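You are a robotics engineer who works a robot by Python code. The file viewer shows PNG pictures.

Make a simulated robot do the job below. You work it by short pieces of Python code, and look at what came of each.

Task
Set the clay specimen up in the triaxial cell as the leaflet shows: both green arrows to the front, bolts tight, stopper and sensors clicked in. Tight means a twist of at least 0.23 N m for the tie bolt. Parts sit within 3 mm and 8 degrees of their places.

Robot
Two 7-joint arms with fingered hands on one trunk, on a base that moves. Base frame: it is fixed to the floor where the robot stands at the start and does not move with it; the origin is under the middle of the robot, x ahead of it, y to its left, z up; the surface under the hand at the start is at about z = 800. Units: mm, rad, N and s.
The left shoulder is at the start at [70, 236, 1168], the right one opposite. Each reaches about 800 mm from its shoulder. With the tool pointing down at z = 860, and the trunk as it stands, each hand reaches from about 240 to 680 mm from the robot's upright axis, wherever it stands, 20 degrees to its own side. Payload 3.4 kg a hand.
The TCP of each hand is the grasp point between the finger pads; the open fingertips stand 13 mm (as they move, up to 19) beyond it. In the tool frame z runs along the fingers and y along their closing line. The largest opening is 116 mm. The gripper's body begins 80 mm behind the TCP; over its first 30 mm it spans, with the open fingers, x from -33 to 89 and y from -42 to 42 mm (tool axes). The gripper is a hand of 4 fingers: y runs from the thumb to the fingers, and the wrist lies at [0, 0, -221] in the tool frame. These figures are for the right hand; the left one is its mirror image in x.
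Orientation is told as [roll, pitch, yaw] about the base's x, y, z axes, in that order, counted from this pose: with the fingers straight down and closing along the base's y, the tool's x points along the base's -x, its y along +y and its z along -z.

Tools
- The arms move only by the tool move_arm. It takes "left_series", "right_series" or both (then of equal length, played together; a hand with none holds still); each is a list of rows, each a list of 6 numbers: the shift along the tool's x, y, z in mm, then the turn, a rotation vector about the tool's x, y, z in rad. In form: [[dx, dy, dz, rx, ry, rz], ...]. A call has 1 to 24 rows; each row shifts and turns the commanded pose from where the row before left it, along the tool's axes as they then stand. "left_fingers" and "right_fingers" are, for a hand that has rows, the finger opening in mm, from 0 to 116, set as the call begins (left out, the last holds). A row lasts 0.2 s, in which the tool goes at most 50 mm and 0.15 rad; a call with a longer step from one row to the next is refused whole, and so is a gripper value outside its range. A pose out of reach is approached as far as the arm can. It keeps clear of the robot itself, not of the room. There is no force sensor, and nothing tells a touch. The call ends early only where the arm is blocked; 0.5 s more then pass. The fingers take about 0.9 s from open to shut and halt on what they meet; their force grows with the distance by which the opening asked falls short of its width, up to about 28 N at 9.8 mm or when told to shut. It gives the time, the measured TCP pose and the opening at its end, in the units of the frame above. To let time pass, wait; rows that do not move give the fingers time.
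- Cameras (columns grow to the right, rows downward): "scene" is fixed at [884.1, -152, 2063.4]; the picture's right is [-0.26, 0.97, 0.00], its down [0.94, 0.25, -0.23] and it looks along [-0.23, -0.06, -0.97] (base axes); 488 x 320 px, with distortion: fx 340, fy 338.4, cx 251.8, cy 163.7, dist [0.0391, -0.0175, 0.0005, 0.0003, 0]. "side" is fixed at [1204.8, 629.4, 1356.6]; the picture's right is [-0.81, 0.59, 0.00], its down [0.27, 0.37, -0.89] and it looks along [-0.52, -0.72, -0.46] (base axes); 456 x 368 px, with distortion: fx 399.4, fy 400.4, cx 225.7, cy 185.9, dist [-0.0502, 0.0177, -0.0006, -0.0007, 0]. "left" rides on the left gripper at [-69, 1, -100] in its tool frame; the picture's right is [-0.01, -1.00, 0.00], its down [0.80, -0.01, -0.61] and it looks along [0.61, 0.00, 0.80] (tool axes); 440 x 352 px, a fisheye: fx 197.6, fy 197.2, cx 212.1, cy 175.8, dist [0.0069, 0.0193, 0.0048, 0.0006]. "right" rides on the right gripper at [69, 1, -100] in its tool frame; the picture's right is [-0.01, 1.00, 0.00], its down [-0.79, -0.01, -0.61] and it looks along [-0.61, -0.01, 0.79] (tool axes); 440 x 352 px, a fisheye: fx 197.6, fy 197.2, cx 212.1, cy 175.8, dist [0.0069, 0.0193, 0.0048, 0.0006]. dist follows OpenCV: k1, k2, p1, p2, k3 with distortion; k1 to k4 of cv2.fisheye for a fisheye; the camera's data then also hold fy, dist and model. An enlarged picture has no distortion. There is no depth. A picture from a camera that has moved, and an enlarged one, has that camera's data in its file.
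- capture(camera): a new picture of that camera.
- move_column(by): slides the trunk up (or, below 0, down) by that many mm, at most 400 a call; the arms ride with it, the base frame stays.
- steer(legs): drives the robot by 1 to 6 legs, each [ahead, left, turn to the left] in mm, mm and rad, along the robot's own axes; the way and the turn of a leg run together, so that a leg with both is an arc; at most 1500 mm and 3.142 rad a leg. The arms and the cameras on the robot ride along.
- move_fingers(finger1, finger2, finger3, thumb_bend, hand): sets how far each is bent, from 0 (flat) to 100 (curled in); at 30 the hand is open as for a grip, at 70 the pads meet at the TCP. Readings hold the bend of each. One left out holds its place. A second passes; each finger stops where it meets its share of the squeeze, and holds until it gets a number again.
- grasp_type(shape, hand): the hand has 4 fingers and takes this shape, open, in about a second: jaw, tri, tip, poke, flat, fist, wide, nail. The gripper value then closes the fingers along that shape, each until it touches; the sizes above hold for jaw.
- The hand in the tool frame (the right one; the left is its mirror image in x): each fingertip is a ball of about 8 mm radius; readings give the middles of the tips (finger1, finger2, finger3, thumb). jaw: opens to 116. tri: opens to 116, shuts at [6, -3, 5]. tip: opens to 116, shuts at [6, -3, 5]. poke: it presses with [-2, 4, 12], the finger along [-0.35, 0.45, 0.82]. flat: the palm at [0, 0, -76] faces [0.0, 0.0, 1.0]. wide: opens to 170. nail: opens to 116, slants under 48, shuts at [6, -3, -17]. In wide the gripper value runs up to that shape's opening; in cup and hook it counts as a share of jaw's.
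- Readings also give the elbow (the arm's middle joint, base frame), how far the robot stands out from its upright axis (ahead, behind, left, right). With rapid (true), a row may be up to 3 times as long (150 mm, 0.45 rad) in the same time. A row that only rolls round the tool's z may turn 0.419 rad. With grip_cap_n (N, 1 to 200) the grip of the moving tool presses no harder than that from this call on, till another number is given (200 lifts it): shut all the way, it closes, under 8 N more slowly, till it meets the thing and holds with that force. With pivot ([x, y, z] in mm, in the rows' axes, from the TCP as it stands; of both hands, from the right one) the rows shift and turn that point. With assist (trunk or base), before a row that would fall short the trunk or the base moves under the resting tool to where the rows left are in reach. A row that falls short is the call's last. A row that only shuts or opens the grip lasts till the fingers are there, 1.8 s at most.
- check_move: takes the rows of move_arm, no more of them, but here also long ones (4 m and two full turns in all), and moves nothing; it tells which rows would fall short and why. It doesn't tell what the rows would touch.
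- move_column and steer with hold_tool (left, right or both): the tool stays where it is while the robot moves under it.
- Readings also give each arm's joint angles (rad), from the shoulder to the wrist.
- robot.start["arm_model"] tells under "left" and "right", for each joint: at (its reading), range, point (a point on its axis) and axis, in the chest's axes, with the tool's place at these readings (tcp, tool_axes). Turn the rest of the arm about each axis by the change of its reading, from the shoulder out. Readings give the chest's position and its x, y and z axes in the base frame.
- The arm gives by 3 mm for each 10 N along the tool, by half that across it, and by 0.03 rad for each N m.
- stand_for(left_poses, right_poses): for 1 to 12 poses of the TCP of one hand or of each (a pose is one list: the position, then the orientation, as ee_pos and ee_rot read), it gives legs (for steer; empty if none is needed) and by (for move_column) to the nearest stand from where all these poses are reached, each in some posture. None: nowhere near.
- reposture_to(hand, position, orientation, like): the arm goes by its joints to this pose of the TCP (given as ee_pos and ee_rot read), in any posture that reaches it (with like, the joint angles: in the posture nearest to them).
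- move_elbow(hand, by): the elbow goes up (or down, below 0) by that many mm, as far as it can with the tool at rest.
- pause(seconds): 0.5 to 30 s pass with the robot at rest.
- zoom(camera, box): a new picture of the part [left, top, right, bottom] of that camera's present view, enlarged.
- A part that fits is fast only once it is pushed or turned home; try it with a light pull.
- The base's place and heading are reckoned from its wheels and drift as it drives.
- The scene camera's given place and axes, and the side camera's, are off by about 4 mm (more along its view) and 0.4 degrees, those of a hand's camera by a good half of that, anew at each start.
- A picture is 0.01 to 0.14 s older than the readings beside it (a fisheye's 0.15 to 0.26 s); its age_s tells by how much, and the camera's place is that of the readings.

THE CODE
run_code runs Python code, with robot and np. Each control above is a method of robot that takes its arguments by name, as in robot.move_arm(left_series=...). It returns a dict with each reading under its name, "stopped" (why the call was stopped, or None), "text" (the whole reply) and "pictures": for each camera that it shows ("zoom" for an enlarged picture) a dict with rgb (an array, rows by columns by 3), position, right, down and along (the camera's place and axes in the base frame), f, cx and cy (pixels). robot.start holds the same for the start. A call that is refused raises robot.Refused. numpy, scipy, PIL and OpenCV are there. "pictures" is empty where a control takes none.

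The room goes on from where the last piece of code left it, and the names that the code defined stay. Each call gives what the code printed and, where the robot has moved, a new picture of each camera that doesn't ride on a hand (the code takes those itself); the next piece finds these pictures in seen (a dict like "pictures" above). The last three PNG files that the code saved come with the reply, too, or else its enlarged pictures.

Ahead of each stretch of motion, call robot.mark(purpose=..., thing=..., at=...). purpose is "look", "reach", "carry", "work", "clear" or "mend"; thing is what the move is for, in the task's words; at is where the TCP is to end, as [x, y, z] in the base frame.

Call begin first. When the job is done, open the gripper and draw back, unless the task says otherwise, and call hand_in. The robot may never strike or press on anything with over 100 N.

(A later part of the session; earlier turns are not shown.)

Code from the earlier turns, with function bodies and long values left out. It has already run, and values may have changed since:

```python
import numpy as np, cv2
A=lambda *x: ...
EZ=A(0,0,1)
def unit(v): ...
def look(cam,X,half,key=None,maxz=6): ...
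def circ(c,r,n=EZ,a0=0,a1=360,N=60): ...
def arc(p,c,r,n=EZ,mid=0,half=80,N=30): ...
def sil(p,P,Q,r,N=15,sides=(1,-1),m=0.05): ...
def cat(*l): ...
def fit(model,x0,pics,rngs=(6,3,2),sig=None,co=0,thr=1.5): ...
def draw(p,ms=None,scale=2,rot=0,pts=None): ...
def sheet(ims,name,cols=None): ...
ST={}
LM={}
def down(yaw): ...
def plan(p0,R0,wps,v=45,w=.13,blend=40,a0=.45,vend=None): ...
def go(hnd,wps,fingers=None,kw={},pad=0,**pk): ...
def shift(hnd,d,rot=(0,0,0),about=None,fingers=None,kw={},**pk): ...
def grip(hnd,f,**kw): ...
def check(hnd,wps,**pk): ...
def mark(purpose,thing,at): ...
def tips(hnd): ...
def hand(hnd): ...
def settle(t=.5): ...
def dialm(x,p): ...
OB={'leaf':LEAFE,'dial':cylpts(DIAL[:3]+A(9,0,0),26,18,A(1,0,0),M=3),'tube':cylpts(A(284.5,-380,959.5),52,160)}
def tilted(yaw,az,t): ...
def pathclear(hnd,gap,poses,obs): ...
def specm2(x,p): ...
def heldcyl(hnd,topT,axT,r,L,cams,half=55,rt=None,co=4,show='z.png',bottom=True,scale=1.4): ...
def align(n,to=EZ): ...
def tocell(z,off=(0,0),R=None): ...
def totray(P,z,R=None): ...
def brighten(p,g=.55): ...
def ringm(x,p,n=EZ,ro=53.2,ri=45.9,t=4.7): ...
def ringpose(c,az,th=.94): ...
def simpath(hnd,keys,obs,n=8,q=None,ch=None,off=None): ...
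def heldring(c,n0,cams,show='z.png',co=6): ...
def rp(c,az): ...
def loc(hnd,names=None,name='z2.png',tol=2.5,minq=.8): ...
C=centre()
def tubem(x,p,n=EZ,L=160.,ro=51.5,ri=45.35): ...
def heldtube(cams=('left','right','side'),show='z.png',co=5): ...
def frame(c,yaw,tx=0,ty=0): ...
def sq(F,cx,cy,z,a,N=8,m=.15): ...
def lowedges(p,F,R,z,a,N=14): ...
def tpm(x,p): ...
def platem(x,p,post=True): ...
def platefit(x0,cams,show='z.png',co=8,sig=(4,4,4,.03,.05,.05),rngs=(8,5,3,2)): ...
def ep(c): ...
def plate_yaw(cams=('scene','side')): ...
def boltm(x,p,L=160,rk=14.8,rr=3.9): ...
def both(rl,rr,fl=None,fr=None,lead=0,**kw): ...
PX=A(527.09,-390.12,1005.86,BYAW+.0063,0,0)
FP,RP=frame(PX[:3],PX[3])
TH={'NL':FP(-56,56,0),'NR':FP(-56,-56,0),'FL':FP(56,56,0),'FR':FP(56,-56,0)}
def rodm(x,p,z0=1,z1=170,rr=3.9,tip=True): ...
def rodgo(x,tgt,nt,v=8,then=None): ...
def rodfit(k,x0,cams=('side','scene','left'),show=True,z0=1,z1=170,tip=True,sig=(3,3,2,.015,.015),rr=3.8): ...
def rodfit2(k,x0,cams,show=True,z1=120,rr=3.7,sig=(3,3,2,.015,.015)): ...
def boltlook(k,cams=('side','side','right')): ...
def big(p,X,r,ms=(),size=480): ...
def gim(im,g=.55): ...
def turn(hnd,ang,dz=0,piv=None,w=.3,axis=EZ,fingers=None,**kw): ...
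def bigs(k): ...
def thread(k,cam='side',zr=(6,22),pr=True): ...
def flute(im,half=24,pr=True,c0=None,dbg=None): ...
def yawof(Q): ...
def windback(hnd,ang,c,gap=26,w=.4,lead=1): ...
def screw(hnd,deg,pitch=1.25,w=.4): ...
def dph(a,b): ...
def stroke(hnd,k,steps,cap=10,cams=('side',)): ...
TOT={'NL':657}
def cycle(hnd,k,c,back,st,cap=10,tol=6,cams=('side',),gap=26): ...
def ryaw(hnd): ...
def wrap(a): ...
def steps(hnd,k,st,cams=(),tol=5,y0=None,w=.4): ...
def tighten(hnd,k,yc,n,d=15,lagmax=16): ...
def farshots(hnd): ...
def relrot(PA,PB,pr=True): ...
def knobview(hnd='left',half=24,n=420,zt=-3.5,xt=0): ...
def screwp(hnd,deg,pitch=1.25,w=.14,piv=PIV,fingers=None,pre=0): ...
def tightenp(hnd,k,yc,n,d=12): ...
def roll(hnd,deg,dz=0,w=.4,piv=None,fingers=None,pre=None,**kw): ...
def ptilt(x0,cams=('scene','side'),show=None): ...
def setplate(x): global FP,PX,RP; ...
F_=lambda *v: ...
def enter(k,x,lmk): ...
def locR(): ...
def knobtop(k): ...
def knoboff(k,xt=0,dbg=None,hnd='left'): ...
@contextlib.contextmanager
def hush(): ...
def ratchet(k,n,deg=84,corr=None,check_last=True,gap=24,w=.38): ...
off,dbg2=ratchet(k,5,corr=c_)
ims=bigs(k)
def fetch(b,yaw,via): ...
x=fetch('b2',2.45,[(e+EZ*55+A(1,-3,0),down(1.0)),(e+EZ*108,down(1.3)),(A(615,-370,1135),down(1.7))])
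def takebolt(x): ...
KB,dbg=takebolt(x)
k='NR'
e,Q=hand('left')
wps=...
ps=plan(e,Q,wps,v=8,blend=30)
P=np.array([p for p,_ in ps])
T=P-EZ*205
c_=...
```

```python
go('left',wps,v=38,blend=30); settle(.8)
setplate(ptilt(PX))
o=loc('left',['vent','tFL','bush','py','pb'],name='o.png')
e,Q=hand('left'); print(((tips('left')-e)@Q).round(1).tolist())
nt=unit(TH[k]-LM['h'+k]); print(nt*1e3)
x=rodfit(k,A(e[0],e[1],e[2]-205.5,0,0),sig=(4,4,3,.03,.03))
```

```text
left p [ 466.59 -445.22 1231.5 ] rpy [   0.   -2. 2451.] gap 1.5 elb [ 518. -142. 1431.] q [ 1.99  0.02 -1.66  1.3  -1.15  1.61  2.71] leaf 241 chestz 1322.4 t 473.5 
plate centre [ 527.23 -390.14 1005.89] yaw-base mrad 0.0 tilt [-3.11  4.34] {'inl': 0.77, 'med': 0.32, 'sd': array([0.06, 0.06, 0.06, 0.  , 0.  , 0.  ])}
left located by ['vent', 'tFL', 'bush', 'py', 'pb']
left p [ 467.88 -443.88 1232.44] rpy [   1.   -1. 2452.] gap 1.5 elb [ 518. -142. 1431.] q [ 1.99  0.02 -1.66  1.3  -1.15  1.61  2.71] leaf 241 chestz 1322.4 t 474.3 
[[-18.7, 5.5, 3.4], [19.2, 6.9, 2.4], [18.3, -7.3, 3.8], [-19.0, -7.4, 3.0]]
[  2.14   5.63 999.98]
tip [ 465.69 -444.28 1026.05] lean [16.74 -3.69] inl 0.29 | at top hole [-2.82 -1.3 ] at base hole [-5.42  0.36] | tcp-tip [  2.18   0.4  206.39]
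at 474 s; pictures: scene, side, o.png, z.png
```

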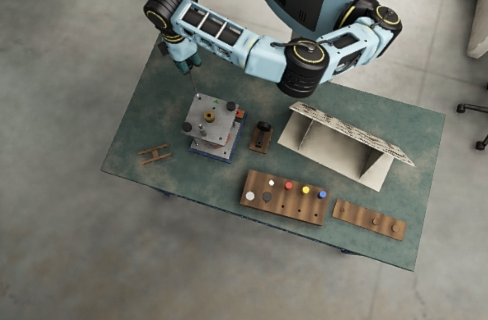

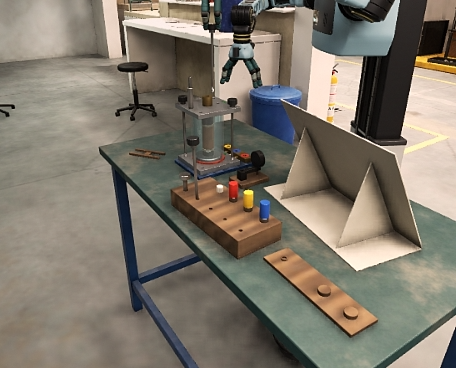

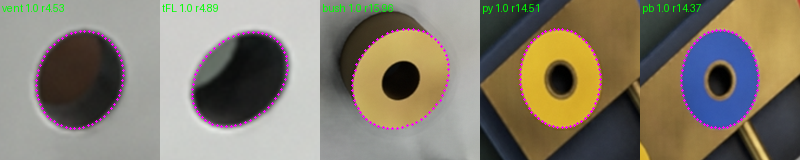

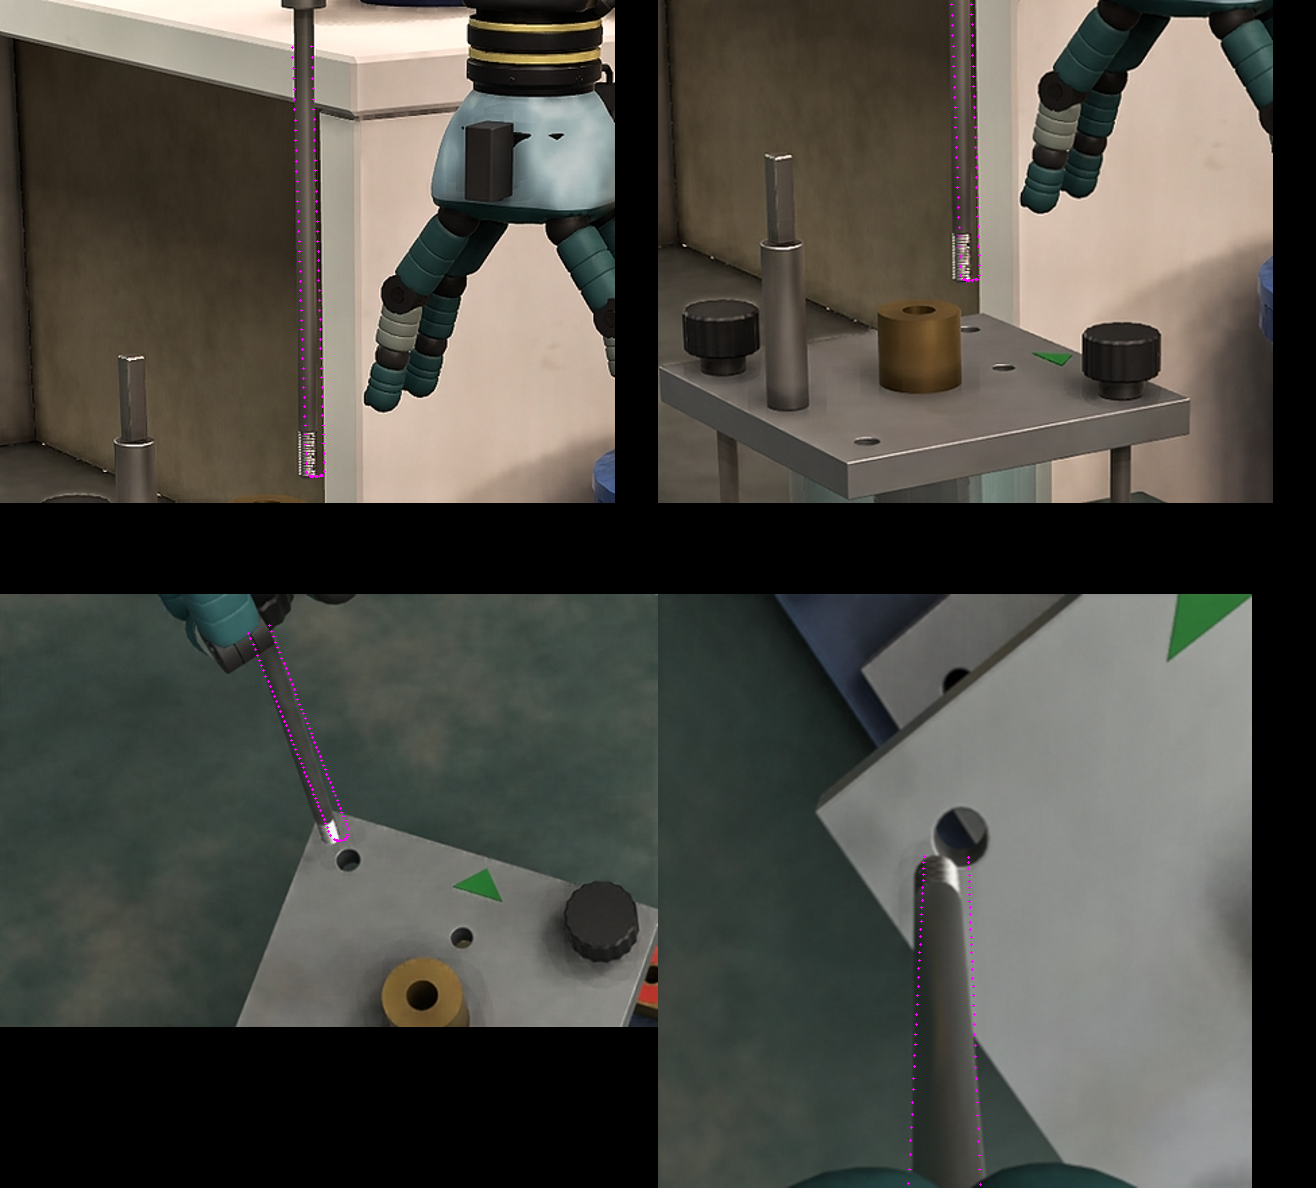

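```python
def rodsearch(k,z,cams=('side','scene','left')):
    e,Q=hand('left'); t=A(e[0],e[1],z); ps=[]
    for c in cams:
        if c=='side': ps+=[look(c,t+EZ*90,105),look(c,t+EZ*10,30)]
        else: ps+=[look(c,t+EZ*25,40)]
    best=None
    for dx,dy in[(0,0),(3,0),(-3,0),(0,3),(0,-3),(3,3),(-3,-3),(3,-3),(-3,3)]:
        x,i=fit(lambda x,p:rodm(x,p,1,170,3.75),A(t[0]+dx,t[1]+dy,z,-dx/205,-dy/205),ps,co=0,sig=(4,4,3,.03,.03),rngs=(8,5,3,2))
        if best is None or i['inl']>best[1]: best=(x,i['inl'])
    return best[0]
x=rodfit(k,rodsearch(k,1026))
```

```text
tip [ 467.41 -448.   1025.62] lean [ 5.88 22.99] inl 0.65 | at top hole [-0.88 -5.55] at base hole [-1.55 -8.64] | tcp-tip [  0.47   4.13 206.82]
at 474 s; pictures: z.png
```

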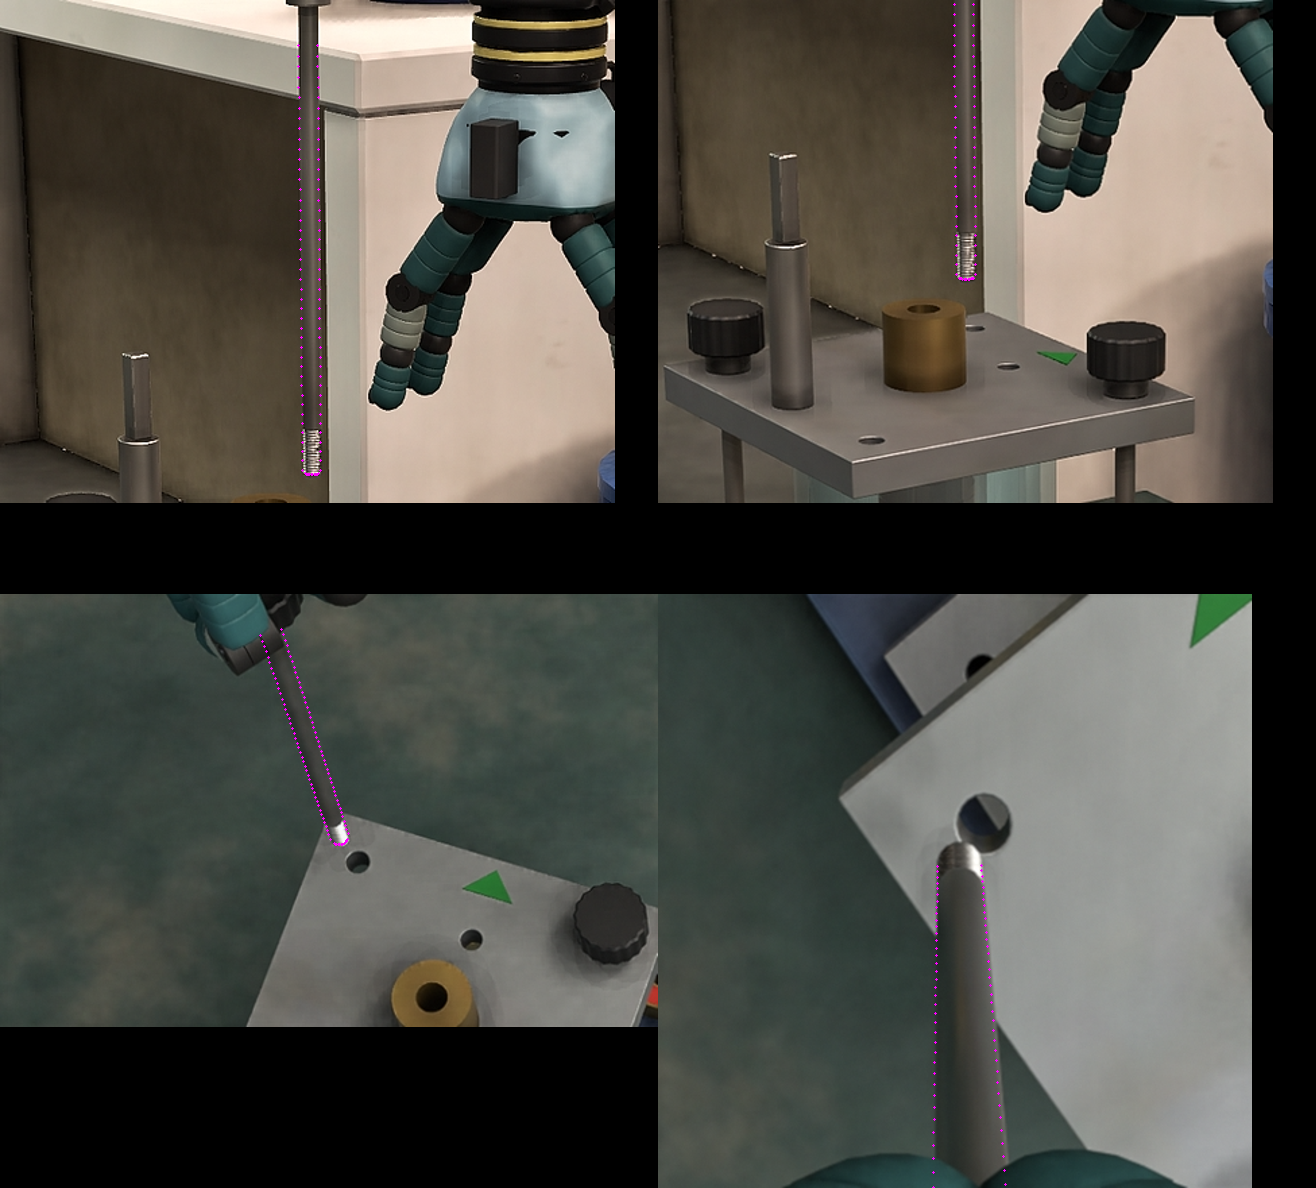

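```python
x,ok=enter(k,x,['vent','tFL','bush','py','pb'])
```

```text
left p [ 469.17 -441.9  1213.8 ] rpy [ -14.   -8. 2452.] gap 1.5 elb [ 521. -143. 1425.] q [ 1.97  0.02 -1.68  1.32 -1.17  1.59  2.72] leaf 240 chestz 1322.4 t 475.7 
left located by ['vent', 'tFL', 'bush', 'py', 'pb']
left p [ 468.58 -441.14 1215.2 ] rpy [ -13.   -6. 2452.] gap 1.5 elb [ 521. -143. 1425.] q [ 1.97  0.02 -1.68  1.33 -1.17  1.59  2.72] leaf 240 chestz 1322.4 t 476.2 
tip [ 468.95 -442.42 1008.94] lean [ 2.79 10.13] inl 0.59 | at top hole [0.77 0.46] at base hole [ 0.65 -0.34] | tcp-tip [ -0.38   1.28 206.25]
left p [ 466.48 -442.72 1197.6 ] rpy [ -21.  -13. 2451.] gap 1.5 elb [ 522. -146. 1418.] q [ 1.94  0.01 -1.7   1.33 -1.18  1.57  2.73] leaf 239 chestz 1322.4 t 477.7
at 478 s; pictures: scene, side, o.png, z.png, z2.png
```

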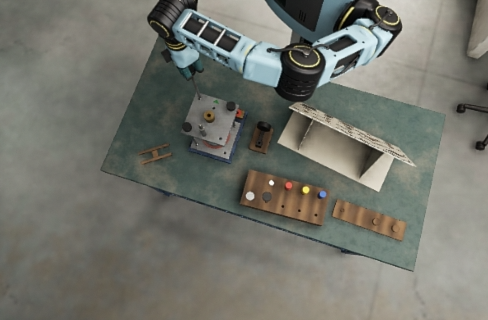

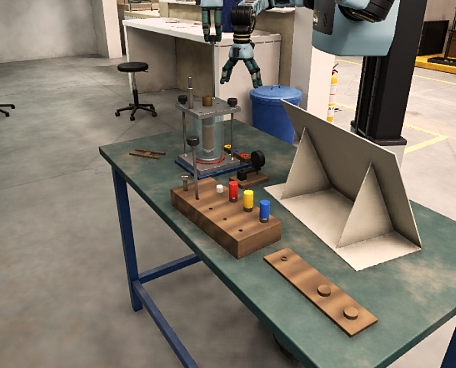

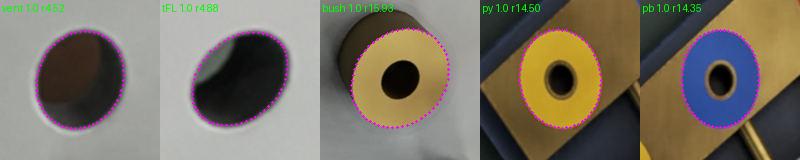

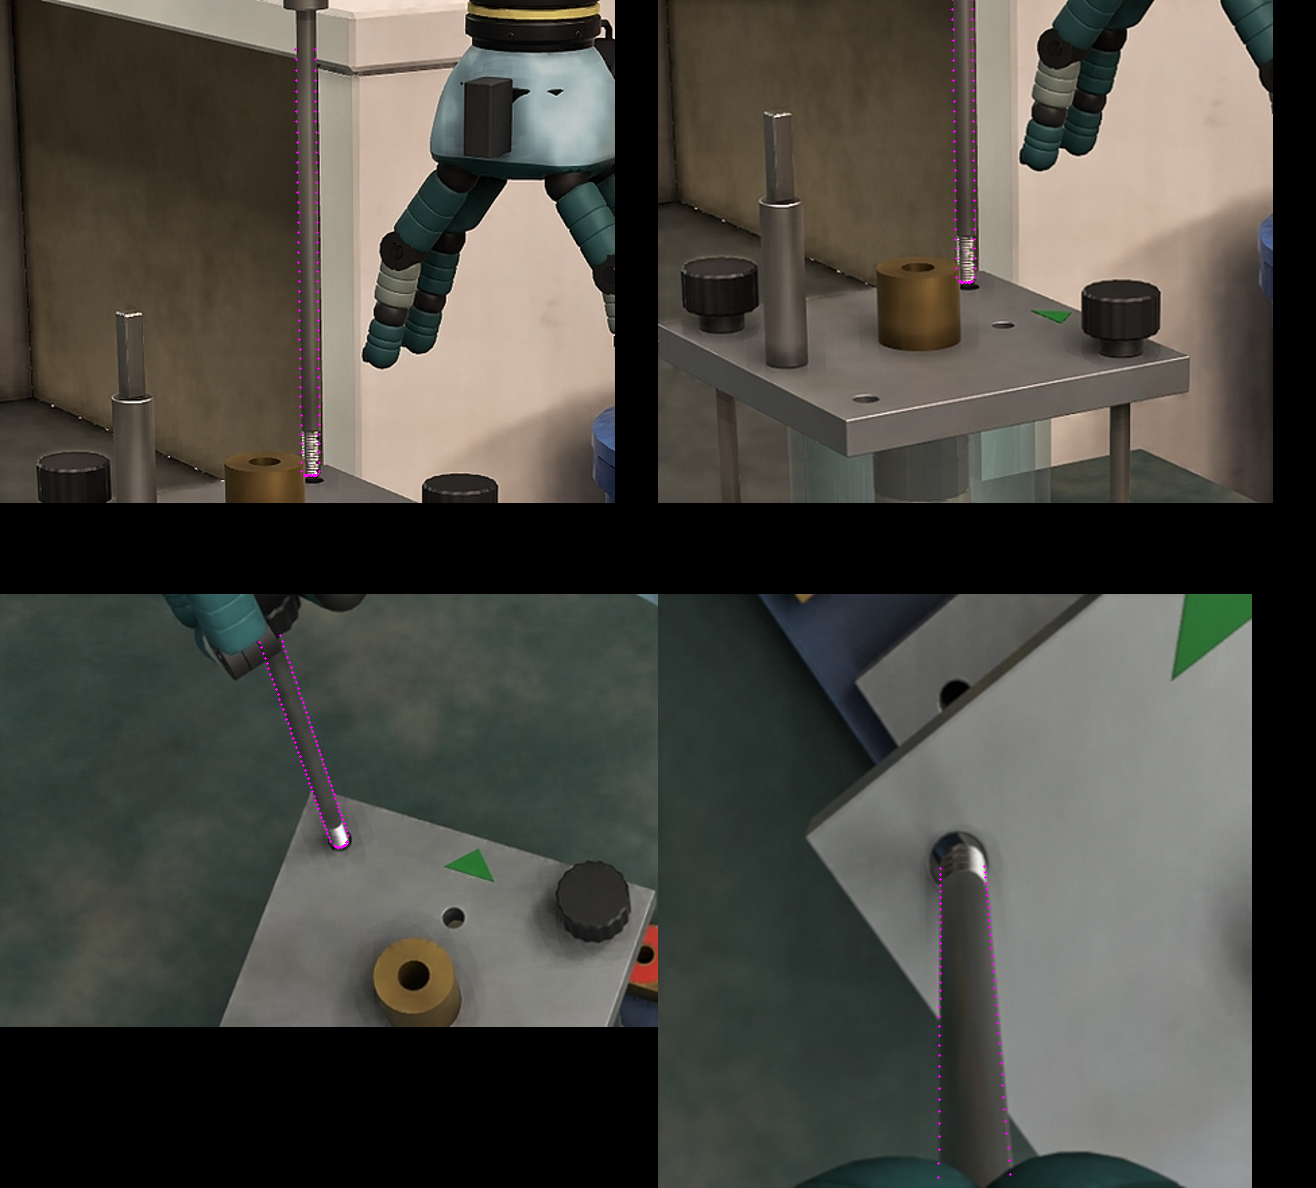

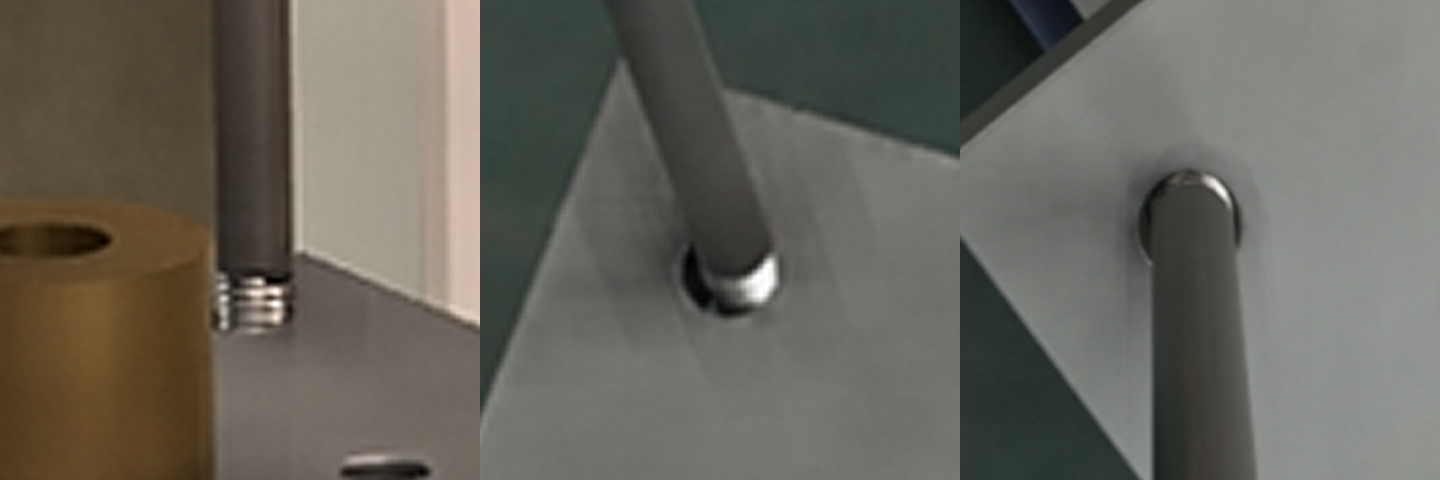

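```python
def rodfit3(k,x0,low=('right',),up=('side','scene','left'),show=True,sig=(3,3,2,.015,.015)):
    t=x0[:3]; ps=[]; zc=t[2]+184
    for c in low:
        p=look(c,t+EZ*(35 if c!='scene' else 15),55 if c!='scene' else 40); p['part']='low'; ps.append(p)
    if zc>1030:
        for c in up:
            p=look(c,A(*TH[k][:2],(1006+zc)/2 if c!='left' else 1015),45 if c!='left' else 25); p['part']='up'; ps.append(p)
    def m(x,p):
        t=x[:3]; n=unit(A(x[3],x[4],1)); at=lambda z:t+n*(z-t[2])
        if p['part']=='low': return cat(sil(p,at(t[2]+1.5),at(min(t[2]+(110 if p['cam']!='scene' else 45),955)),3.7,N=44,m=0),arc(p,t,3.2,n,half=50,N=14))
        return sil(p,at(1008),at(zc-6 if p['cam']=='side' else min(zc-25,1070)),3.7,N=30,m=0)
    x,i=fit(m,x0,ps,co=3,sig=sig,rngs=(5,3,2)); n=unit(A(x[3],x[4],1))
    print('tip',x[:3],'lean',x[3:]*1e3,'inl',i['inl'],'| at top hole',(x[:3]+n*(TH[k][2]-x[2])-TH[k])[:2],'at base hole',(x[:3]+n*(LM['h'+k][2]-x[2])-LM['h'+k])[:2],'| tcp-tip',hand('left')[0]-x[:3])
    if show: sheet([draw(p,[m(x,p)],scale=1) for p in ps],'z.png',4 if len(ps)<5 else 3)
    return x
H=LM['h'+k]
shift('left',-nt*105+A(.6,-.4,0),v=16); settle()
locR(); loc('left',['vent','tFL','bush','py','pb'],name='o.png')
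x=rodfit3(k,A(*(TH[k]-nt*119),nt[0],nt[1]))
```

```text
STOPPED stopped in row 9 (left hand): the arm was blocked; the commanded pose is now the measured one
left p [ 468.81 -448.51 1111.8 ] rpy [ -18.   -6. 2453.] gap 0.0 elb [ 530. -155. 1380.] q [ 1.81  0.   -1.81  1.38 -1.29  1.41  2.76] leaf 226 chestz 1321.5 t 480.7 stopped in row 9 (left hand): the arm was blocked; the commanded pose is now the measured one
left located by ['vent', 'tFL', 'bush', 'py', 'pb']
left p [ 468.21 -445.21 1112.44] rpy [ -16.   -3. 2455.] gap 0.0 elb [ 529. -153. 1383.] q [ 1.81  0.01 -1.81  1.39 -1.29  1.4   2.77] leaf 229 chestz 1323.5 t 481.2 
tip [ 467.33 -443.46  885.86] lean [-2.3   4.55] inl 0.41 | at top hole [-1.13 -0.  ] at base hole [-0.34  0.19] | tcp-tip [  0.88  -1.75 226.58]
at 481 s; pictures: scene, side, o.png, z.png
```

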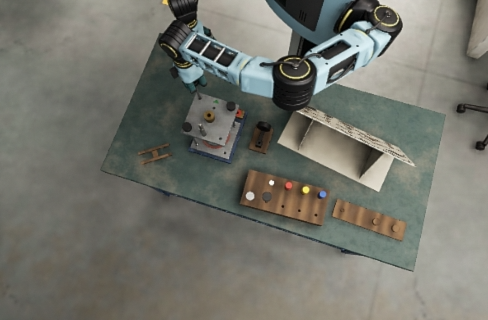

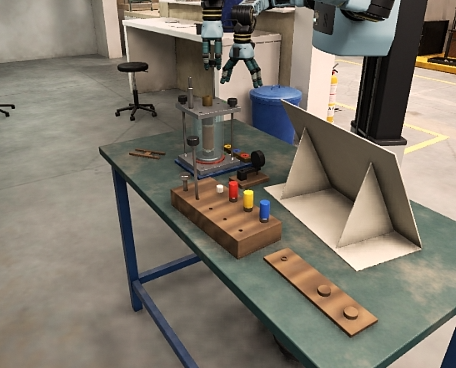

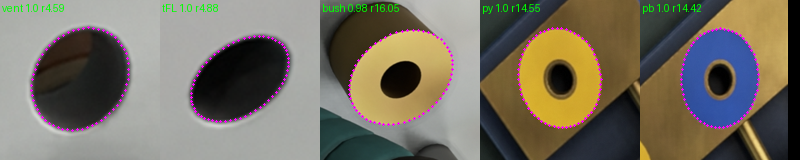

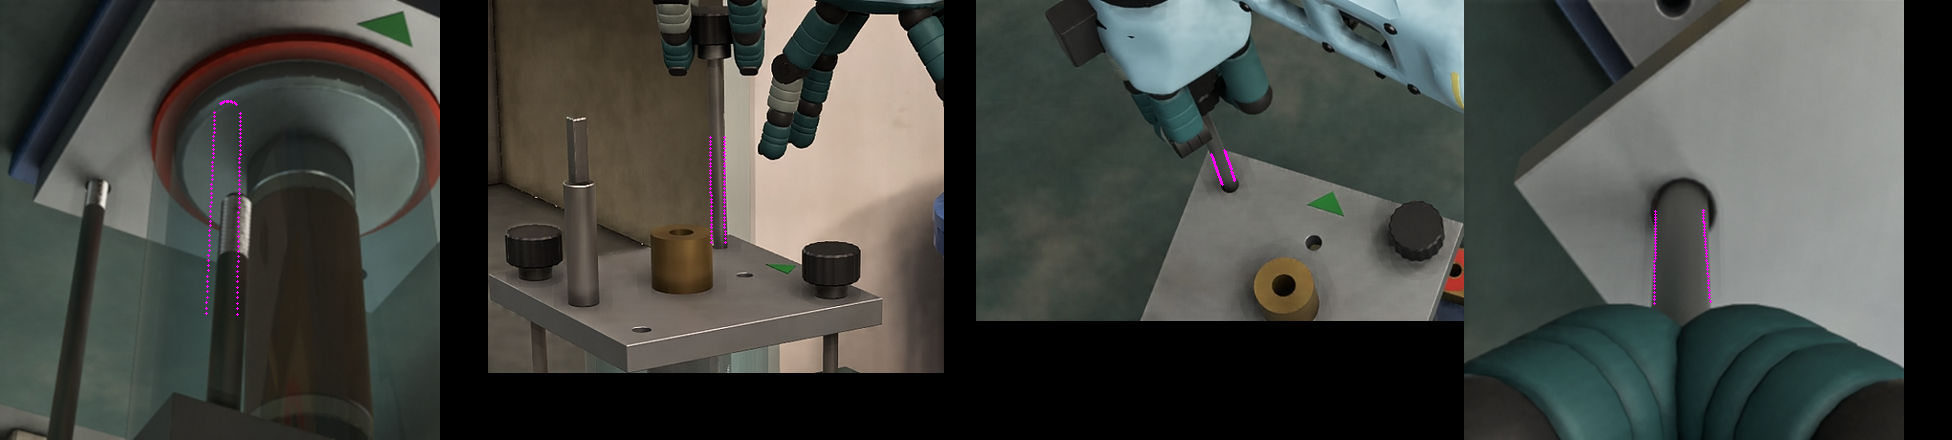

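```python
print(ST['text'][-900:] if 'text' in ST else '')
xp=platefit(PX,['scene','side'],show='z2.png',co=4,rngs=(5,3,2,2))
x=rodfit3(k,A(468,-443,924,0,0),sig=(3,3,4,.02,.02))
e,Q=hand('left'); print(((tips('left')-e)@Q).round(1).tolist())
ps=[look('side',A(*C[:2],910),105),look('right',A(*C[:2],900),90),look('side',e+EZ*10,30)]
sheet([draw(p,[],scale=1.35) for p in ps[:2]]+[big(ps[2],e+EZ*10,45,size=500)],'z3.png',3)
```

```text
plate centre [ 526.94 -390.32 1005.73] yaw-base mrad -6.8 tilt [-2.76  4.33] {'inl': 0.76, 'med': 0.38, 'sd': array([0.06, 0.06, 0.06, 0.  , 0.  , 0.  ])}
tip [ 467.07 -443.47  924.95] lean [-0.11  5.86] inl 0.37 | at top hole [-1.11 -0.09] at base hole [-0.71 -0.13] | tcp-tip [  1.13  -1.74 187.49]
[[-18.9, 5.2, 4.9], [19.0, 6.7, 3.2], [18.3, -3.6, 5.7], [-19.5, -4.6, 3.8]]
at 481 s; pictures: z2.png, z.png, z3.png
```

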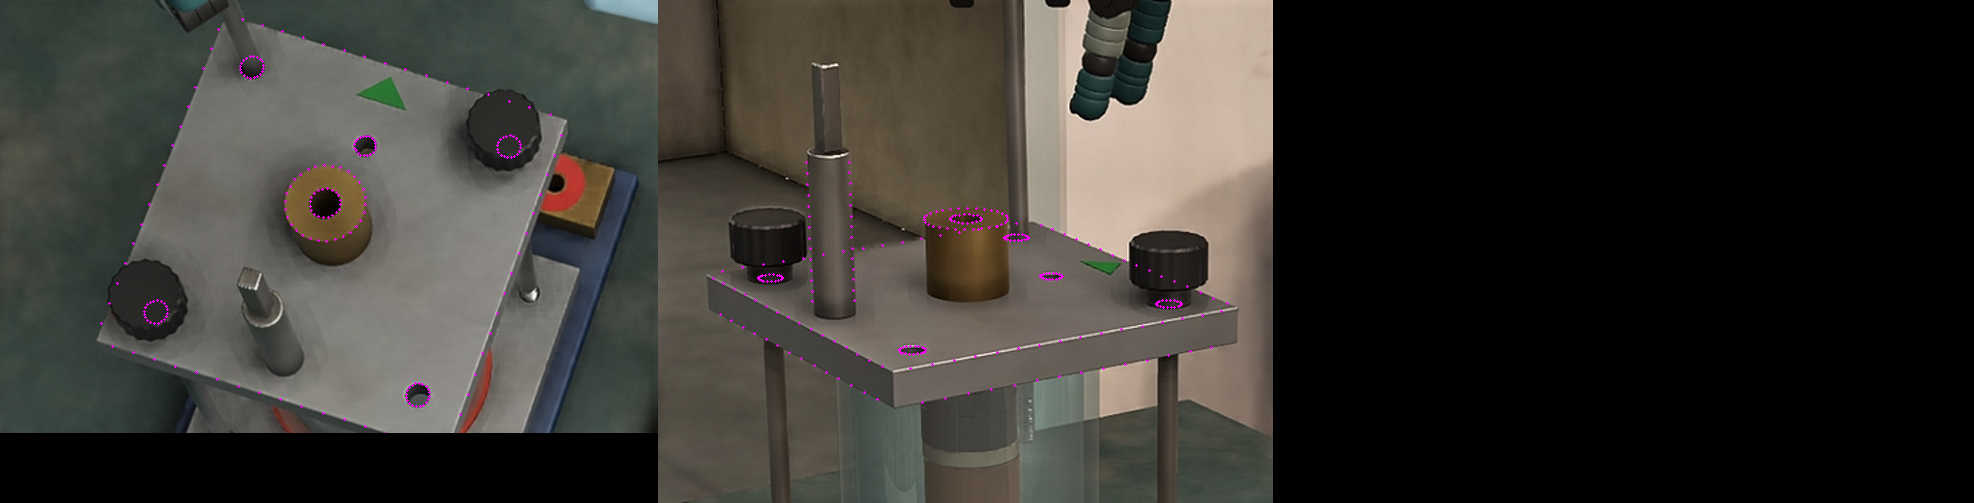

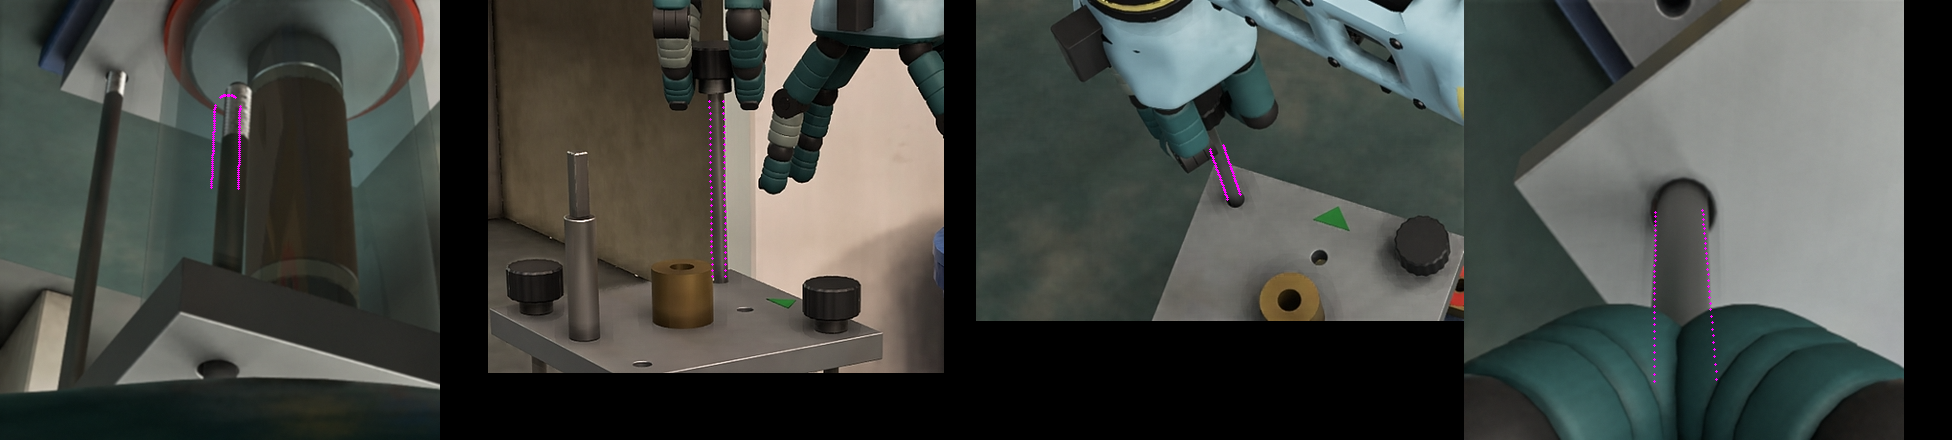

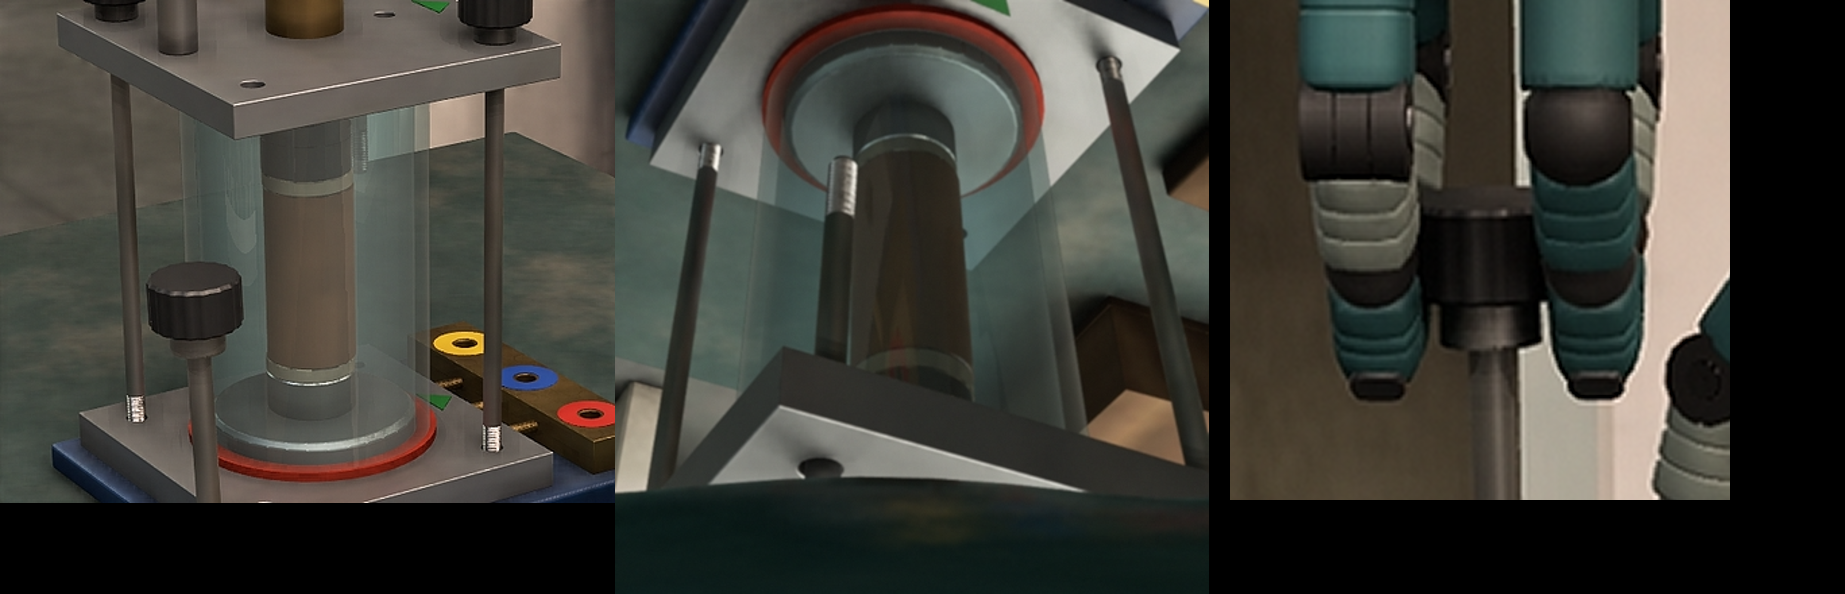

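```python
def rodfit3(k,x0,low=('right',),up=('side','scene','left'),show=True,sig=(4,4,3,.03,.03),multi=2.5):
    t=x0[:3]; ps=[]; zc=t[2]+184
    for c in low:
        p=look(c,t+EZ*(25 if c!='scene' else 15),45 if c!='scene' else 40); p['part']='low'; ps.append(p)
    if zc>1030:
        for c in up:
            p=look(c,A(*TH[k][:2],(1006+zc)/2 if c!='left' else 1015),45 if c!='left' else 25); p['part']='up'; ps.append(p)
    def m(x,p):
        t=x[:3]; n=unit(A(x[3],x[4],1)); at=lambda z:t+n*(z-t[2])
        if p['part']=='low': return cat(sil(p,at(t[2]+1.5),at(min(t[2]+(110 if p['cam']!='scene' else 45),965)),3.75,N=44,m=0),arc(p,t,3.2,n,half=50,N=14))
        return sil(p,at(1008),at(zc-6 if p['cam']=='side' else min(zc-25,1045)),3.75,N=24,m=0)
    best=None; L=1000-t[2]
    for dx,dy in([(0,0)]+[(multi*np.cos(a),multi*np.sin(a)) for a in np.arange(8)*np.pi/4] if multi else [(0,0)]):
        x,i=fit(m,x0+A(dx,dy,0,-dx/L,-dy/L),ps,co=0,sig=sig,rngs=(8,5,3,2))
        if best is None or i['inl']>best[1]['inl']: best=(x,i)
    x,i=best; n=unit(A(x[3],x[4],1))
    print('tip',x[:3],'lean',x[3:]*1e3,'inl',i['inl'],'| at top hole',(x[:3]+n*(TH[k][2]-x[2])-TH[k])[:2],'at base hole',(x[:3]+n*(LM['h'+k][2]-x[2])-LM['h'+k])[:2],'| tcp-tip',hand('left')[0]-x[:3])
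    if show: sheet([draw(p,[m(x,p)],scale=1) for p in ps],'z.png',4 if len(ps)<5 else 3)
    return x
setplate(xp)
x=rodfit3(k,A(466.5,-442,924.5,.01,-.01))
```

```text
tip [ 466.58 -440.93  919.13] lean [  2.71 -17.56] inl 0.72 | at top hole [-0.71  0.23] at base hole [-1.46  4.58] | tcp-tip [  1.62  -4.28 193.31]
at 481 s; pictures: z.png
```

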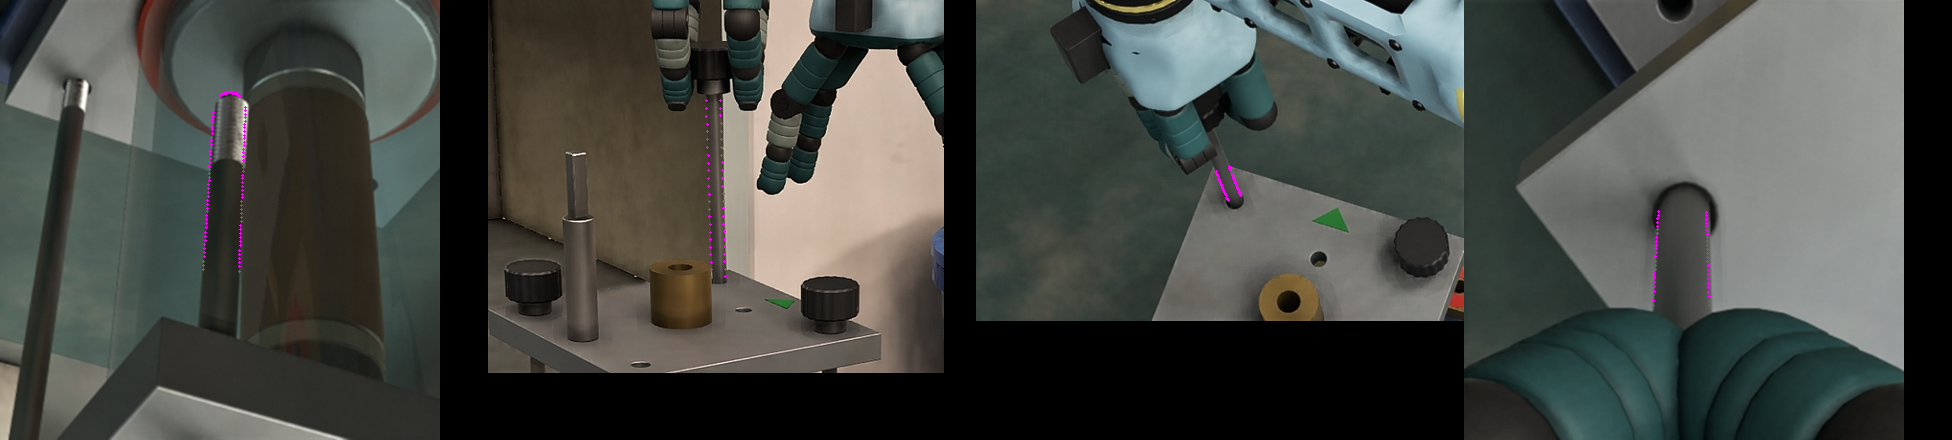

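```python
mark('mend','tie bolt',A(*TH[k][:2],1020))
nt=unit(TH[k]-H); print(nt*1e3)
P_=lambda z:H+nt*(z-H[2])
rodgo(x,P_(912),nt,v=10,then=-nt*54); settle()
locR(); loc('left',['vent','bush','py','pb'],name='o.png')
x=rodfit3(k,A(*P_(858),nt[0],nt[1]),sig=(4,4,1.5,.03,.03))
```

```text
[ -1.52   6.91 999.97]
left p [ 467.48 -443.51 1050.9 ] rpy [   4.   11. 2452.] gap 0.0 elb [ 535. -154. 1355.] q [ 1.72  0.01 -1.89  1.42 -1.38  1.27  2.79] leaf 216 chestz 1323.5 t 483.3 
left located by ['vent', 'py', 'pb']
left p [ 467.73 -443.16 1050.95] rpy [   4.   12. 2453.] gap 0.0 elb [ 535. -154. 1355.] q [ 1.72  0.01 -1.89  1.42 -1.38  1.27  2.79] leaf 216 chestz 1323.5 t 483.8 
tip [ 460.88 -443.14  862.11] lean [43.51  9.68] inl 0.56 | at top hole [-0.4   0.93] at base hole [-8.41  0.44] | tcp-tip [  6.85  -0.02 188.84]
at 484 s; pictures: scene, side, o.png, z.png
```

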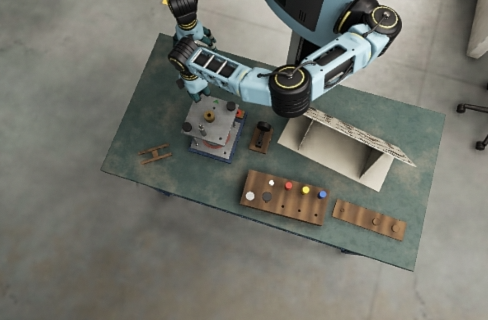

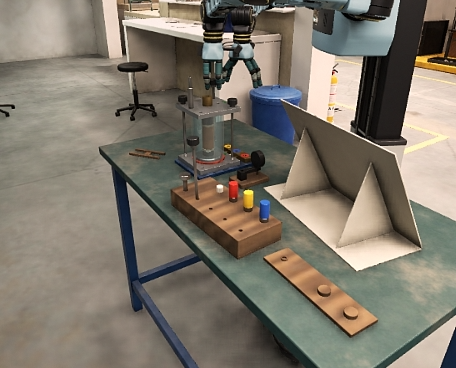

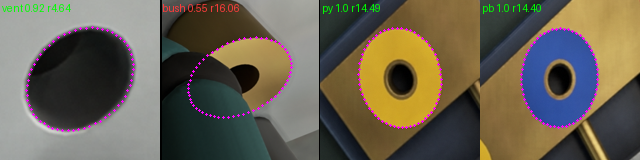

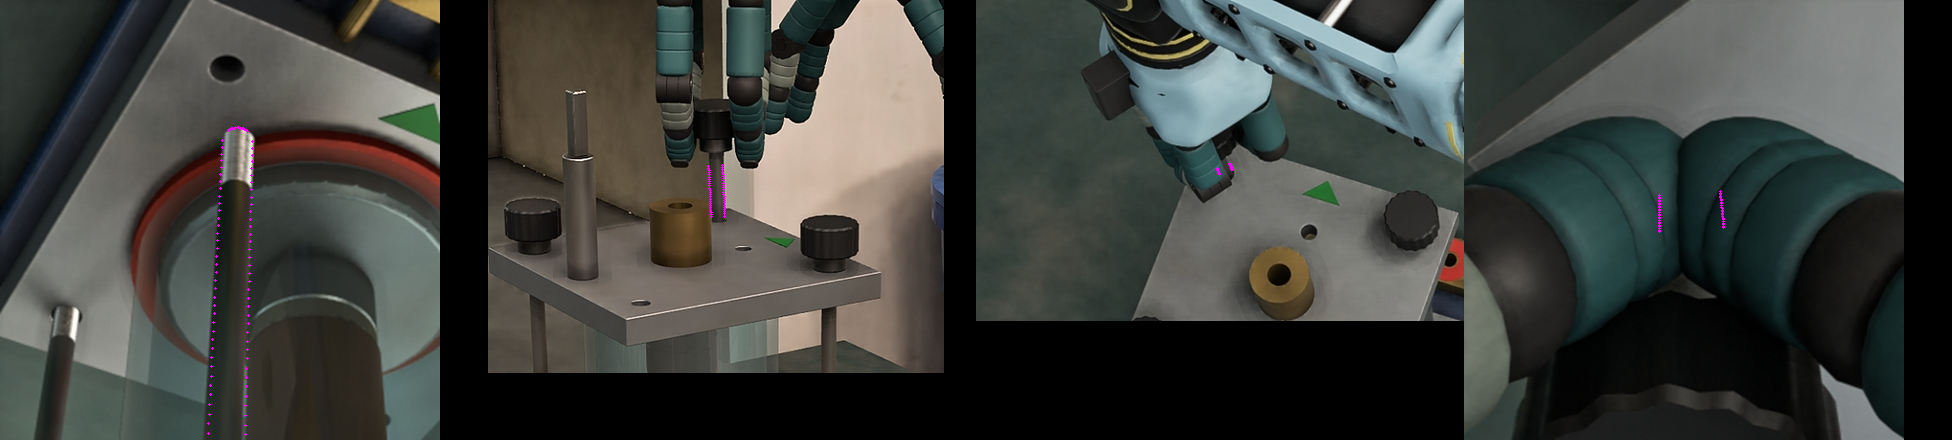

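```python
LB=187.5
def collarz(k,z0,xy=None,show=None):
    c=A(*(TH[k][:2] if xy is None else xy),z0); p=look('side',c+EZ*5,20)
    m=lambda x,p:cat(arc(p,x[:3],9.1,EZ,half=55,N=24),arc(p,x[:3]+EZ*8,14.3,EZ,half=35,N=20),sil(p,x[:3]-EZ*2,x[:3]-EZ*min(14,z0-1008),3.75,N=10))
    best=None
    for dz in(-4,-2,0,2,4):
        x,i=fit(m,c+EZ*dz,[p],co=0,sig=(.7,.7,5),rngs=(5,3,2))
        if best is None or i['inl']>best[1]['inl']: best=(x,i)
    x,i=best; print('collar bottom',x,i['inl'])
    if show is not None: show.append(big(p,c+EZ*5,25,[m(x,p)],440))
    return x
def tipfit(k,ztip,cams=('right',),show=None,x0=None):
    H=LM['h'+k]; t=A(*H[:2],ztip); ps=[look(c,t+EZ*15,30) for c in cams]
    def m(x,p):
        t=A(x[0],x[1],ztip); n=unit(TH[k]+A(x[2],x[3],0)-t)
        return cat(sil(p,t+n*1.5,t+n*(70 if p['cam']!='scene' else 40),3.75,N=40,m=0),arc(p,t,3.1,n,half=50,N=20))
    best=None
    for dx in(-6,-3,0,3,6):
        for dy in(-3,0,3):
            x,i=fit(m,A(H[0]+dx,H[1]+dy,0,0),ps,co=0,sig=(5,5,.5,.5),rngs=(8,5,3,2))
            if best is None or i['inl']>best[1]['inl']: best=(x,i)
    x,i=best; n=unit(TH[k]+A(x[2],x[3],0)-A(x[0],x[1],ztip)); print('tip - hole',x[:2]-H[:2],'z %.1f'%ztip,'top',x[2:],'lean',n[:2]*1e3,i['inl'])
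    if show is not None: show+=[big(p,t+EZ*12,28,[m(x,p),circ(H,4.6,N=24)],440) for p in ps]
    return A(x[0],x[1],ztip,n[0],n[1])
ims=[]; cz=collarz(k,1047,show=ims); x=tipfit(k,cz[2]-LB,('right','side'),show=ims)
sheet(ims,'z.png',4)
```

```text
collar bottom [ 467.52 -442.67 1044.94] 0.81
tip - hole [-3.13  2.41] z 857.4 top [-5.01 -3.25] lean [-14.45 -29.88] 0.64
at 484 s; pictures: z.png
```

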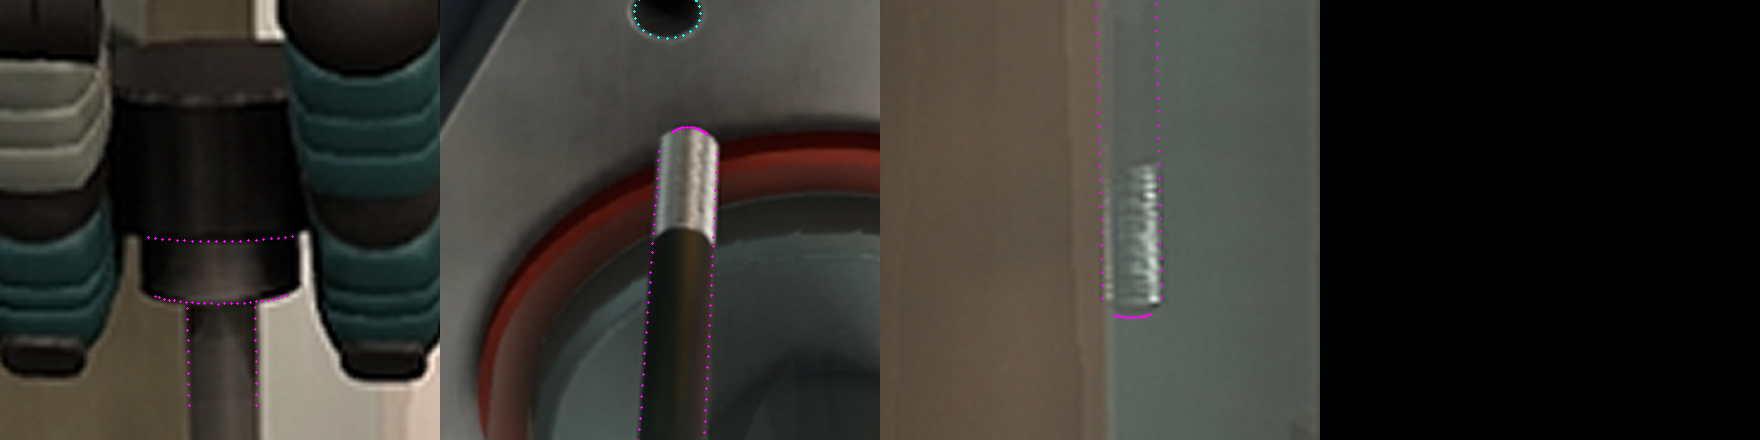

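```python
def tipfit(k,ztip,cams=('right',),show=None,top=(0,0),rng=(-6,-3,0,3,6)):
    H=LM['h'+k]; t=A(*H[:2],ztip); ps=[look(c,t+EZ*15,30) for c in cams]; T_=TH[k]+A(*top,0)
    def m(x,p):
        t=A(x[0],x[1],ztip); n=unit(T_-t)
        return cat(sil(p,t+n*1.5,t+n*(45 if p['cam']!='scene' else 35),3.75,N=30,m=0),arc(p,t,3.1,n,half=50,N=20))
    best=None
    for dx in rng:
        for dy in rng:
            x,i=fit(m,A(H[0]+dx,H[1]+dy),ps,co=0,sig=(5,5),rngs=(8,5,3,2))
            if best is None or i['inl']>best[1]['inl']: best=(x,i)
    x,i=best; n=unit(T_-A(x[0],x[1],ztip)); print('tip - hole',x[:2]-H[:2],'z %.1f'%ztip,'lean',n[:2]*1e3,i['inl'])
    if show is not None: show+=[big(p,t+EZ*8,22,[m(x,p),circ(H,4.6,N=24)],440) for p in ps]
    return A(x[0],x[1],ztip,n[0],n[1])
x=tipfit(k,cz[2]-LB,('right','side'),top=(-.5,.4))
n_=unit(A(x[3],x[4],1))
shift('left',A(.3,-.2,-26.3),rot=np.cross(n_,nt)*.8,about=A(*TH[k][:2],1030),v=6); settle()
locR(); ims=[]; cz=collarz(k,1018.5,show=ims); x=tipfit(k,cz[2]-LB,('right','side'),show=ims)
sheet(ims,'z.png',4)
```

```text
tip - hole [-3.23  2.37] z 857.4 lean [16.55 -4.97] 0.57
left p [ 468.68 -443.41 1024.9 ] rpy [  -3.   31. 2451.] gap 0.0 elb [ 534. -157. 1344.] q [ 1.68 -0.01 -1.93  1.41 -1.43  1.22  2.81] leaf 210 chestz 1323.5 t 485.4 
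collar bottom [ 467.54 -442.7  1019.42] 0.62
tip - hole [0.34 0.33] z 831.9 lean [-3.49  5.19] 0.46
at 486 s; pictures: scene, side, o.png, z.png
```

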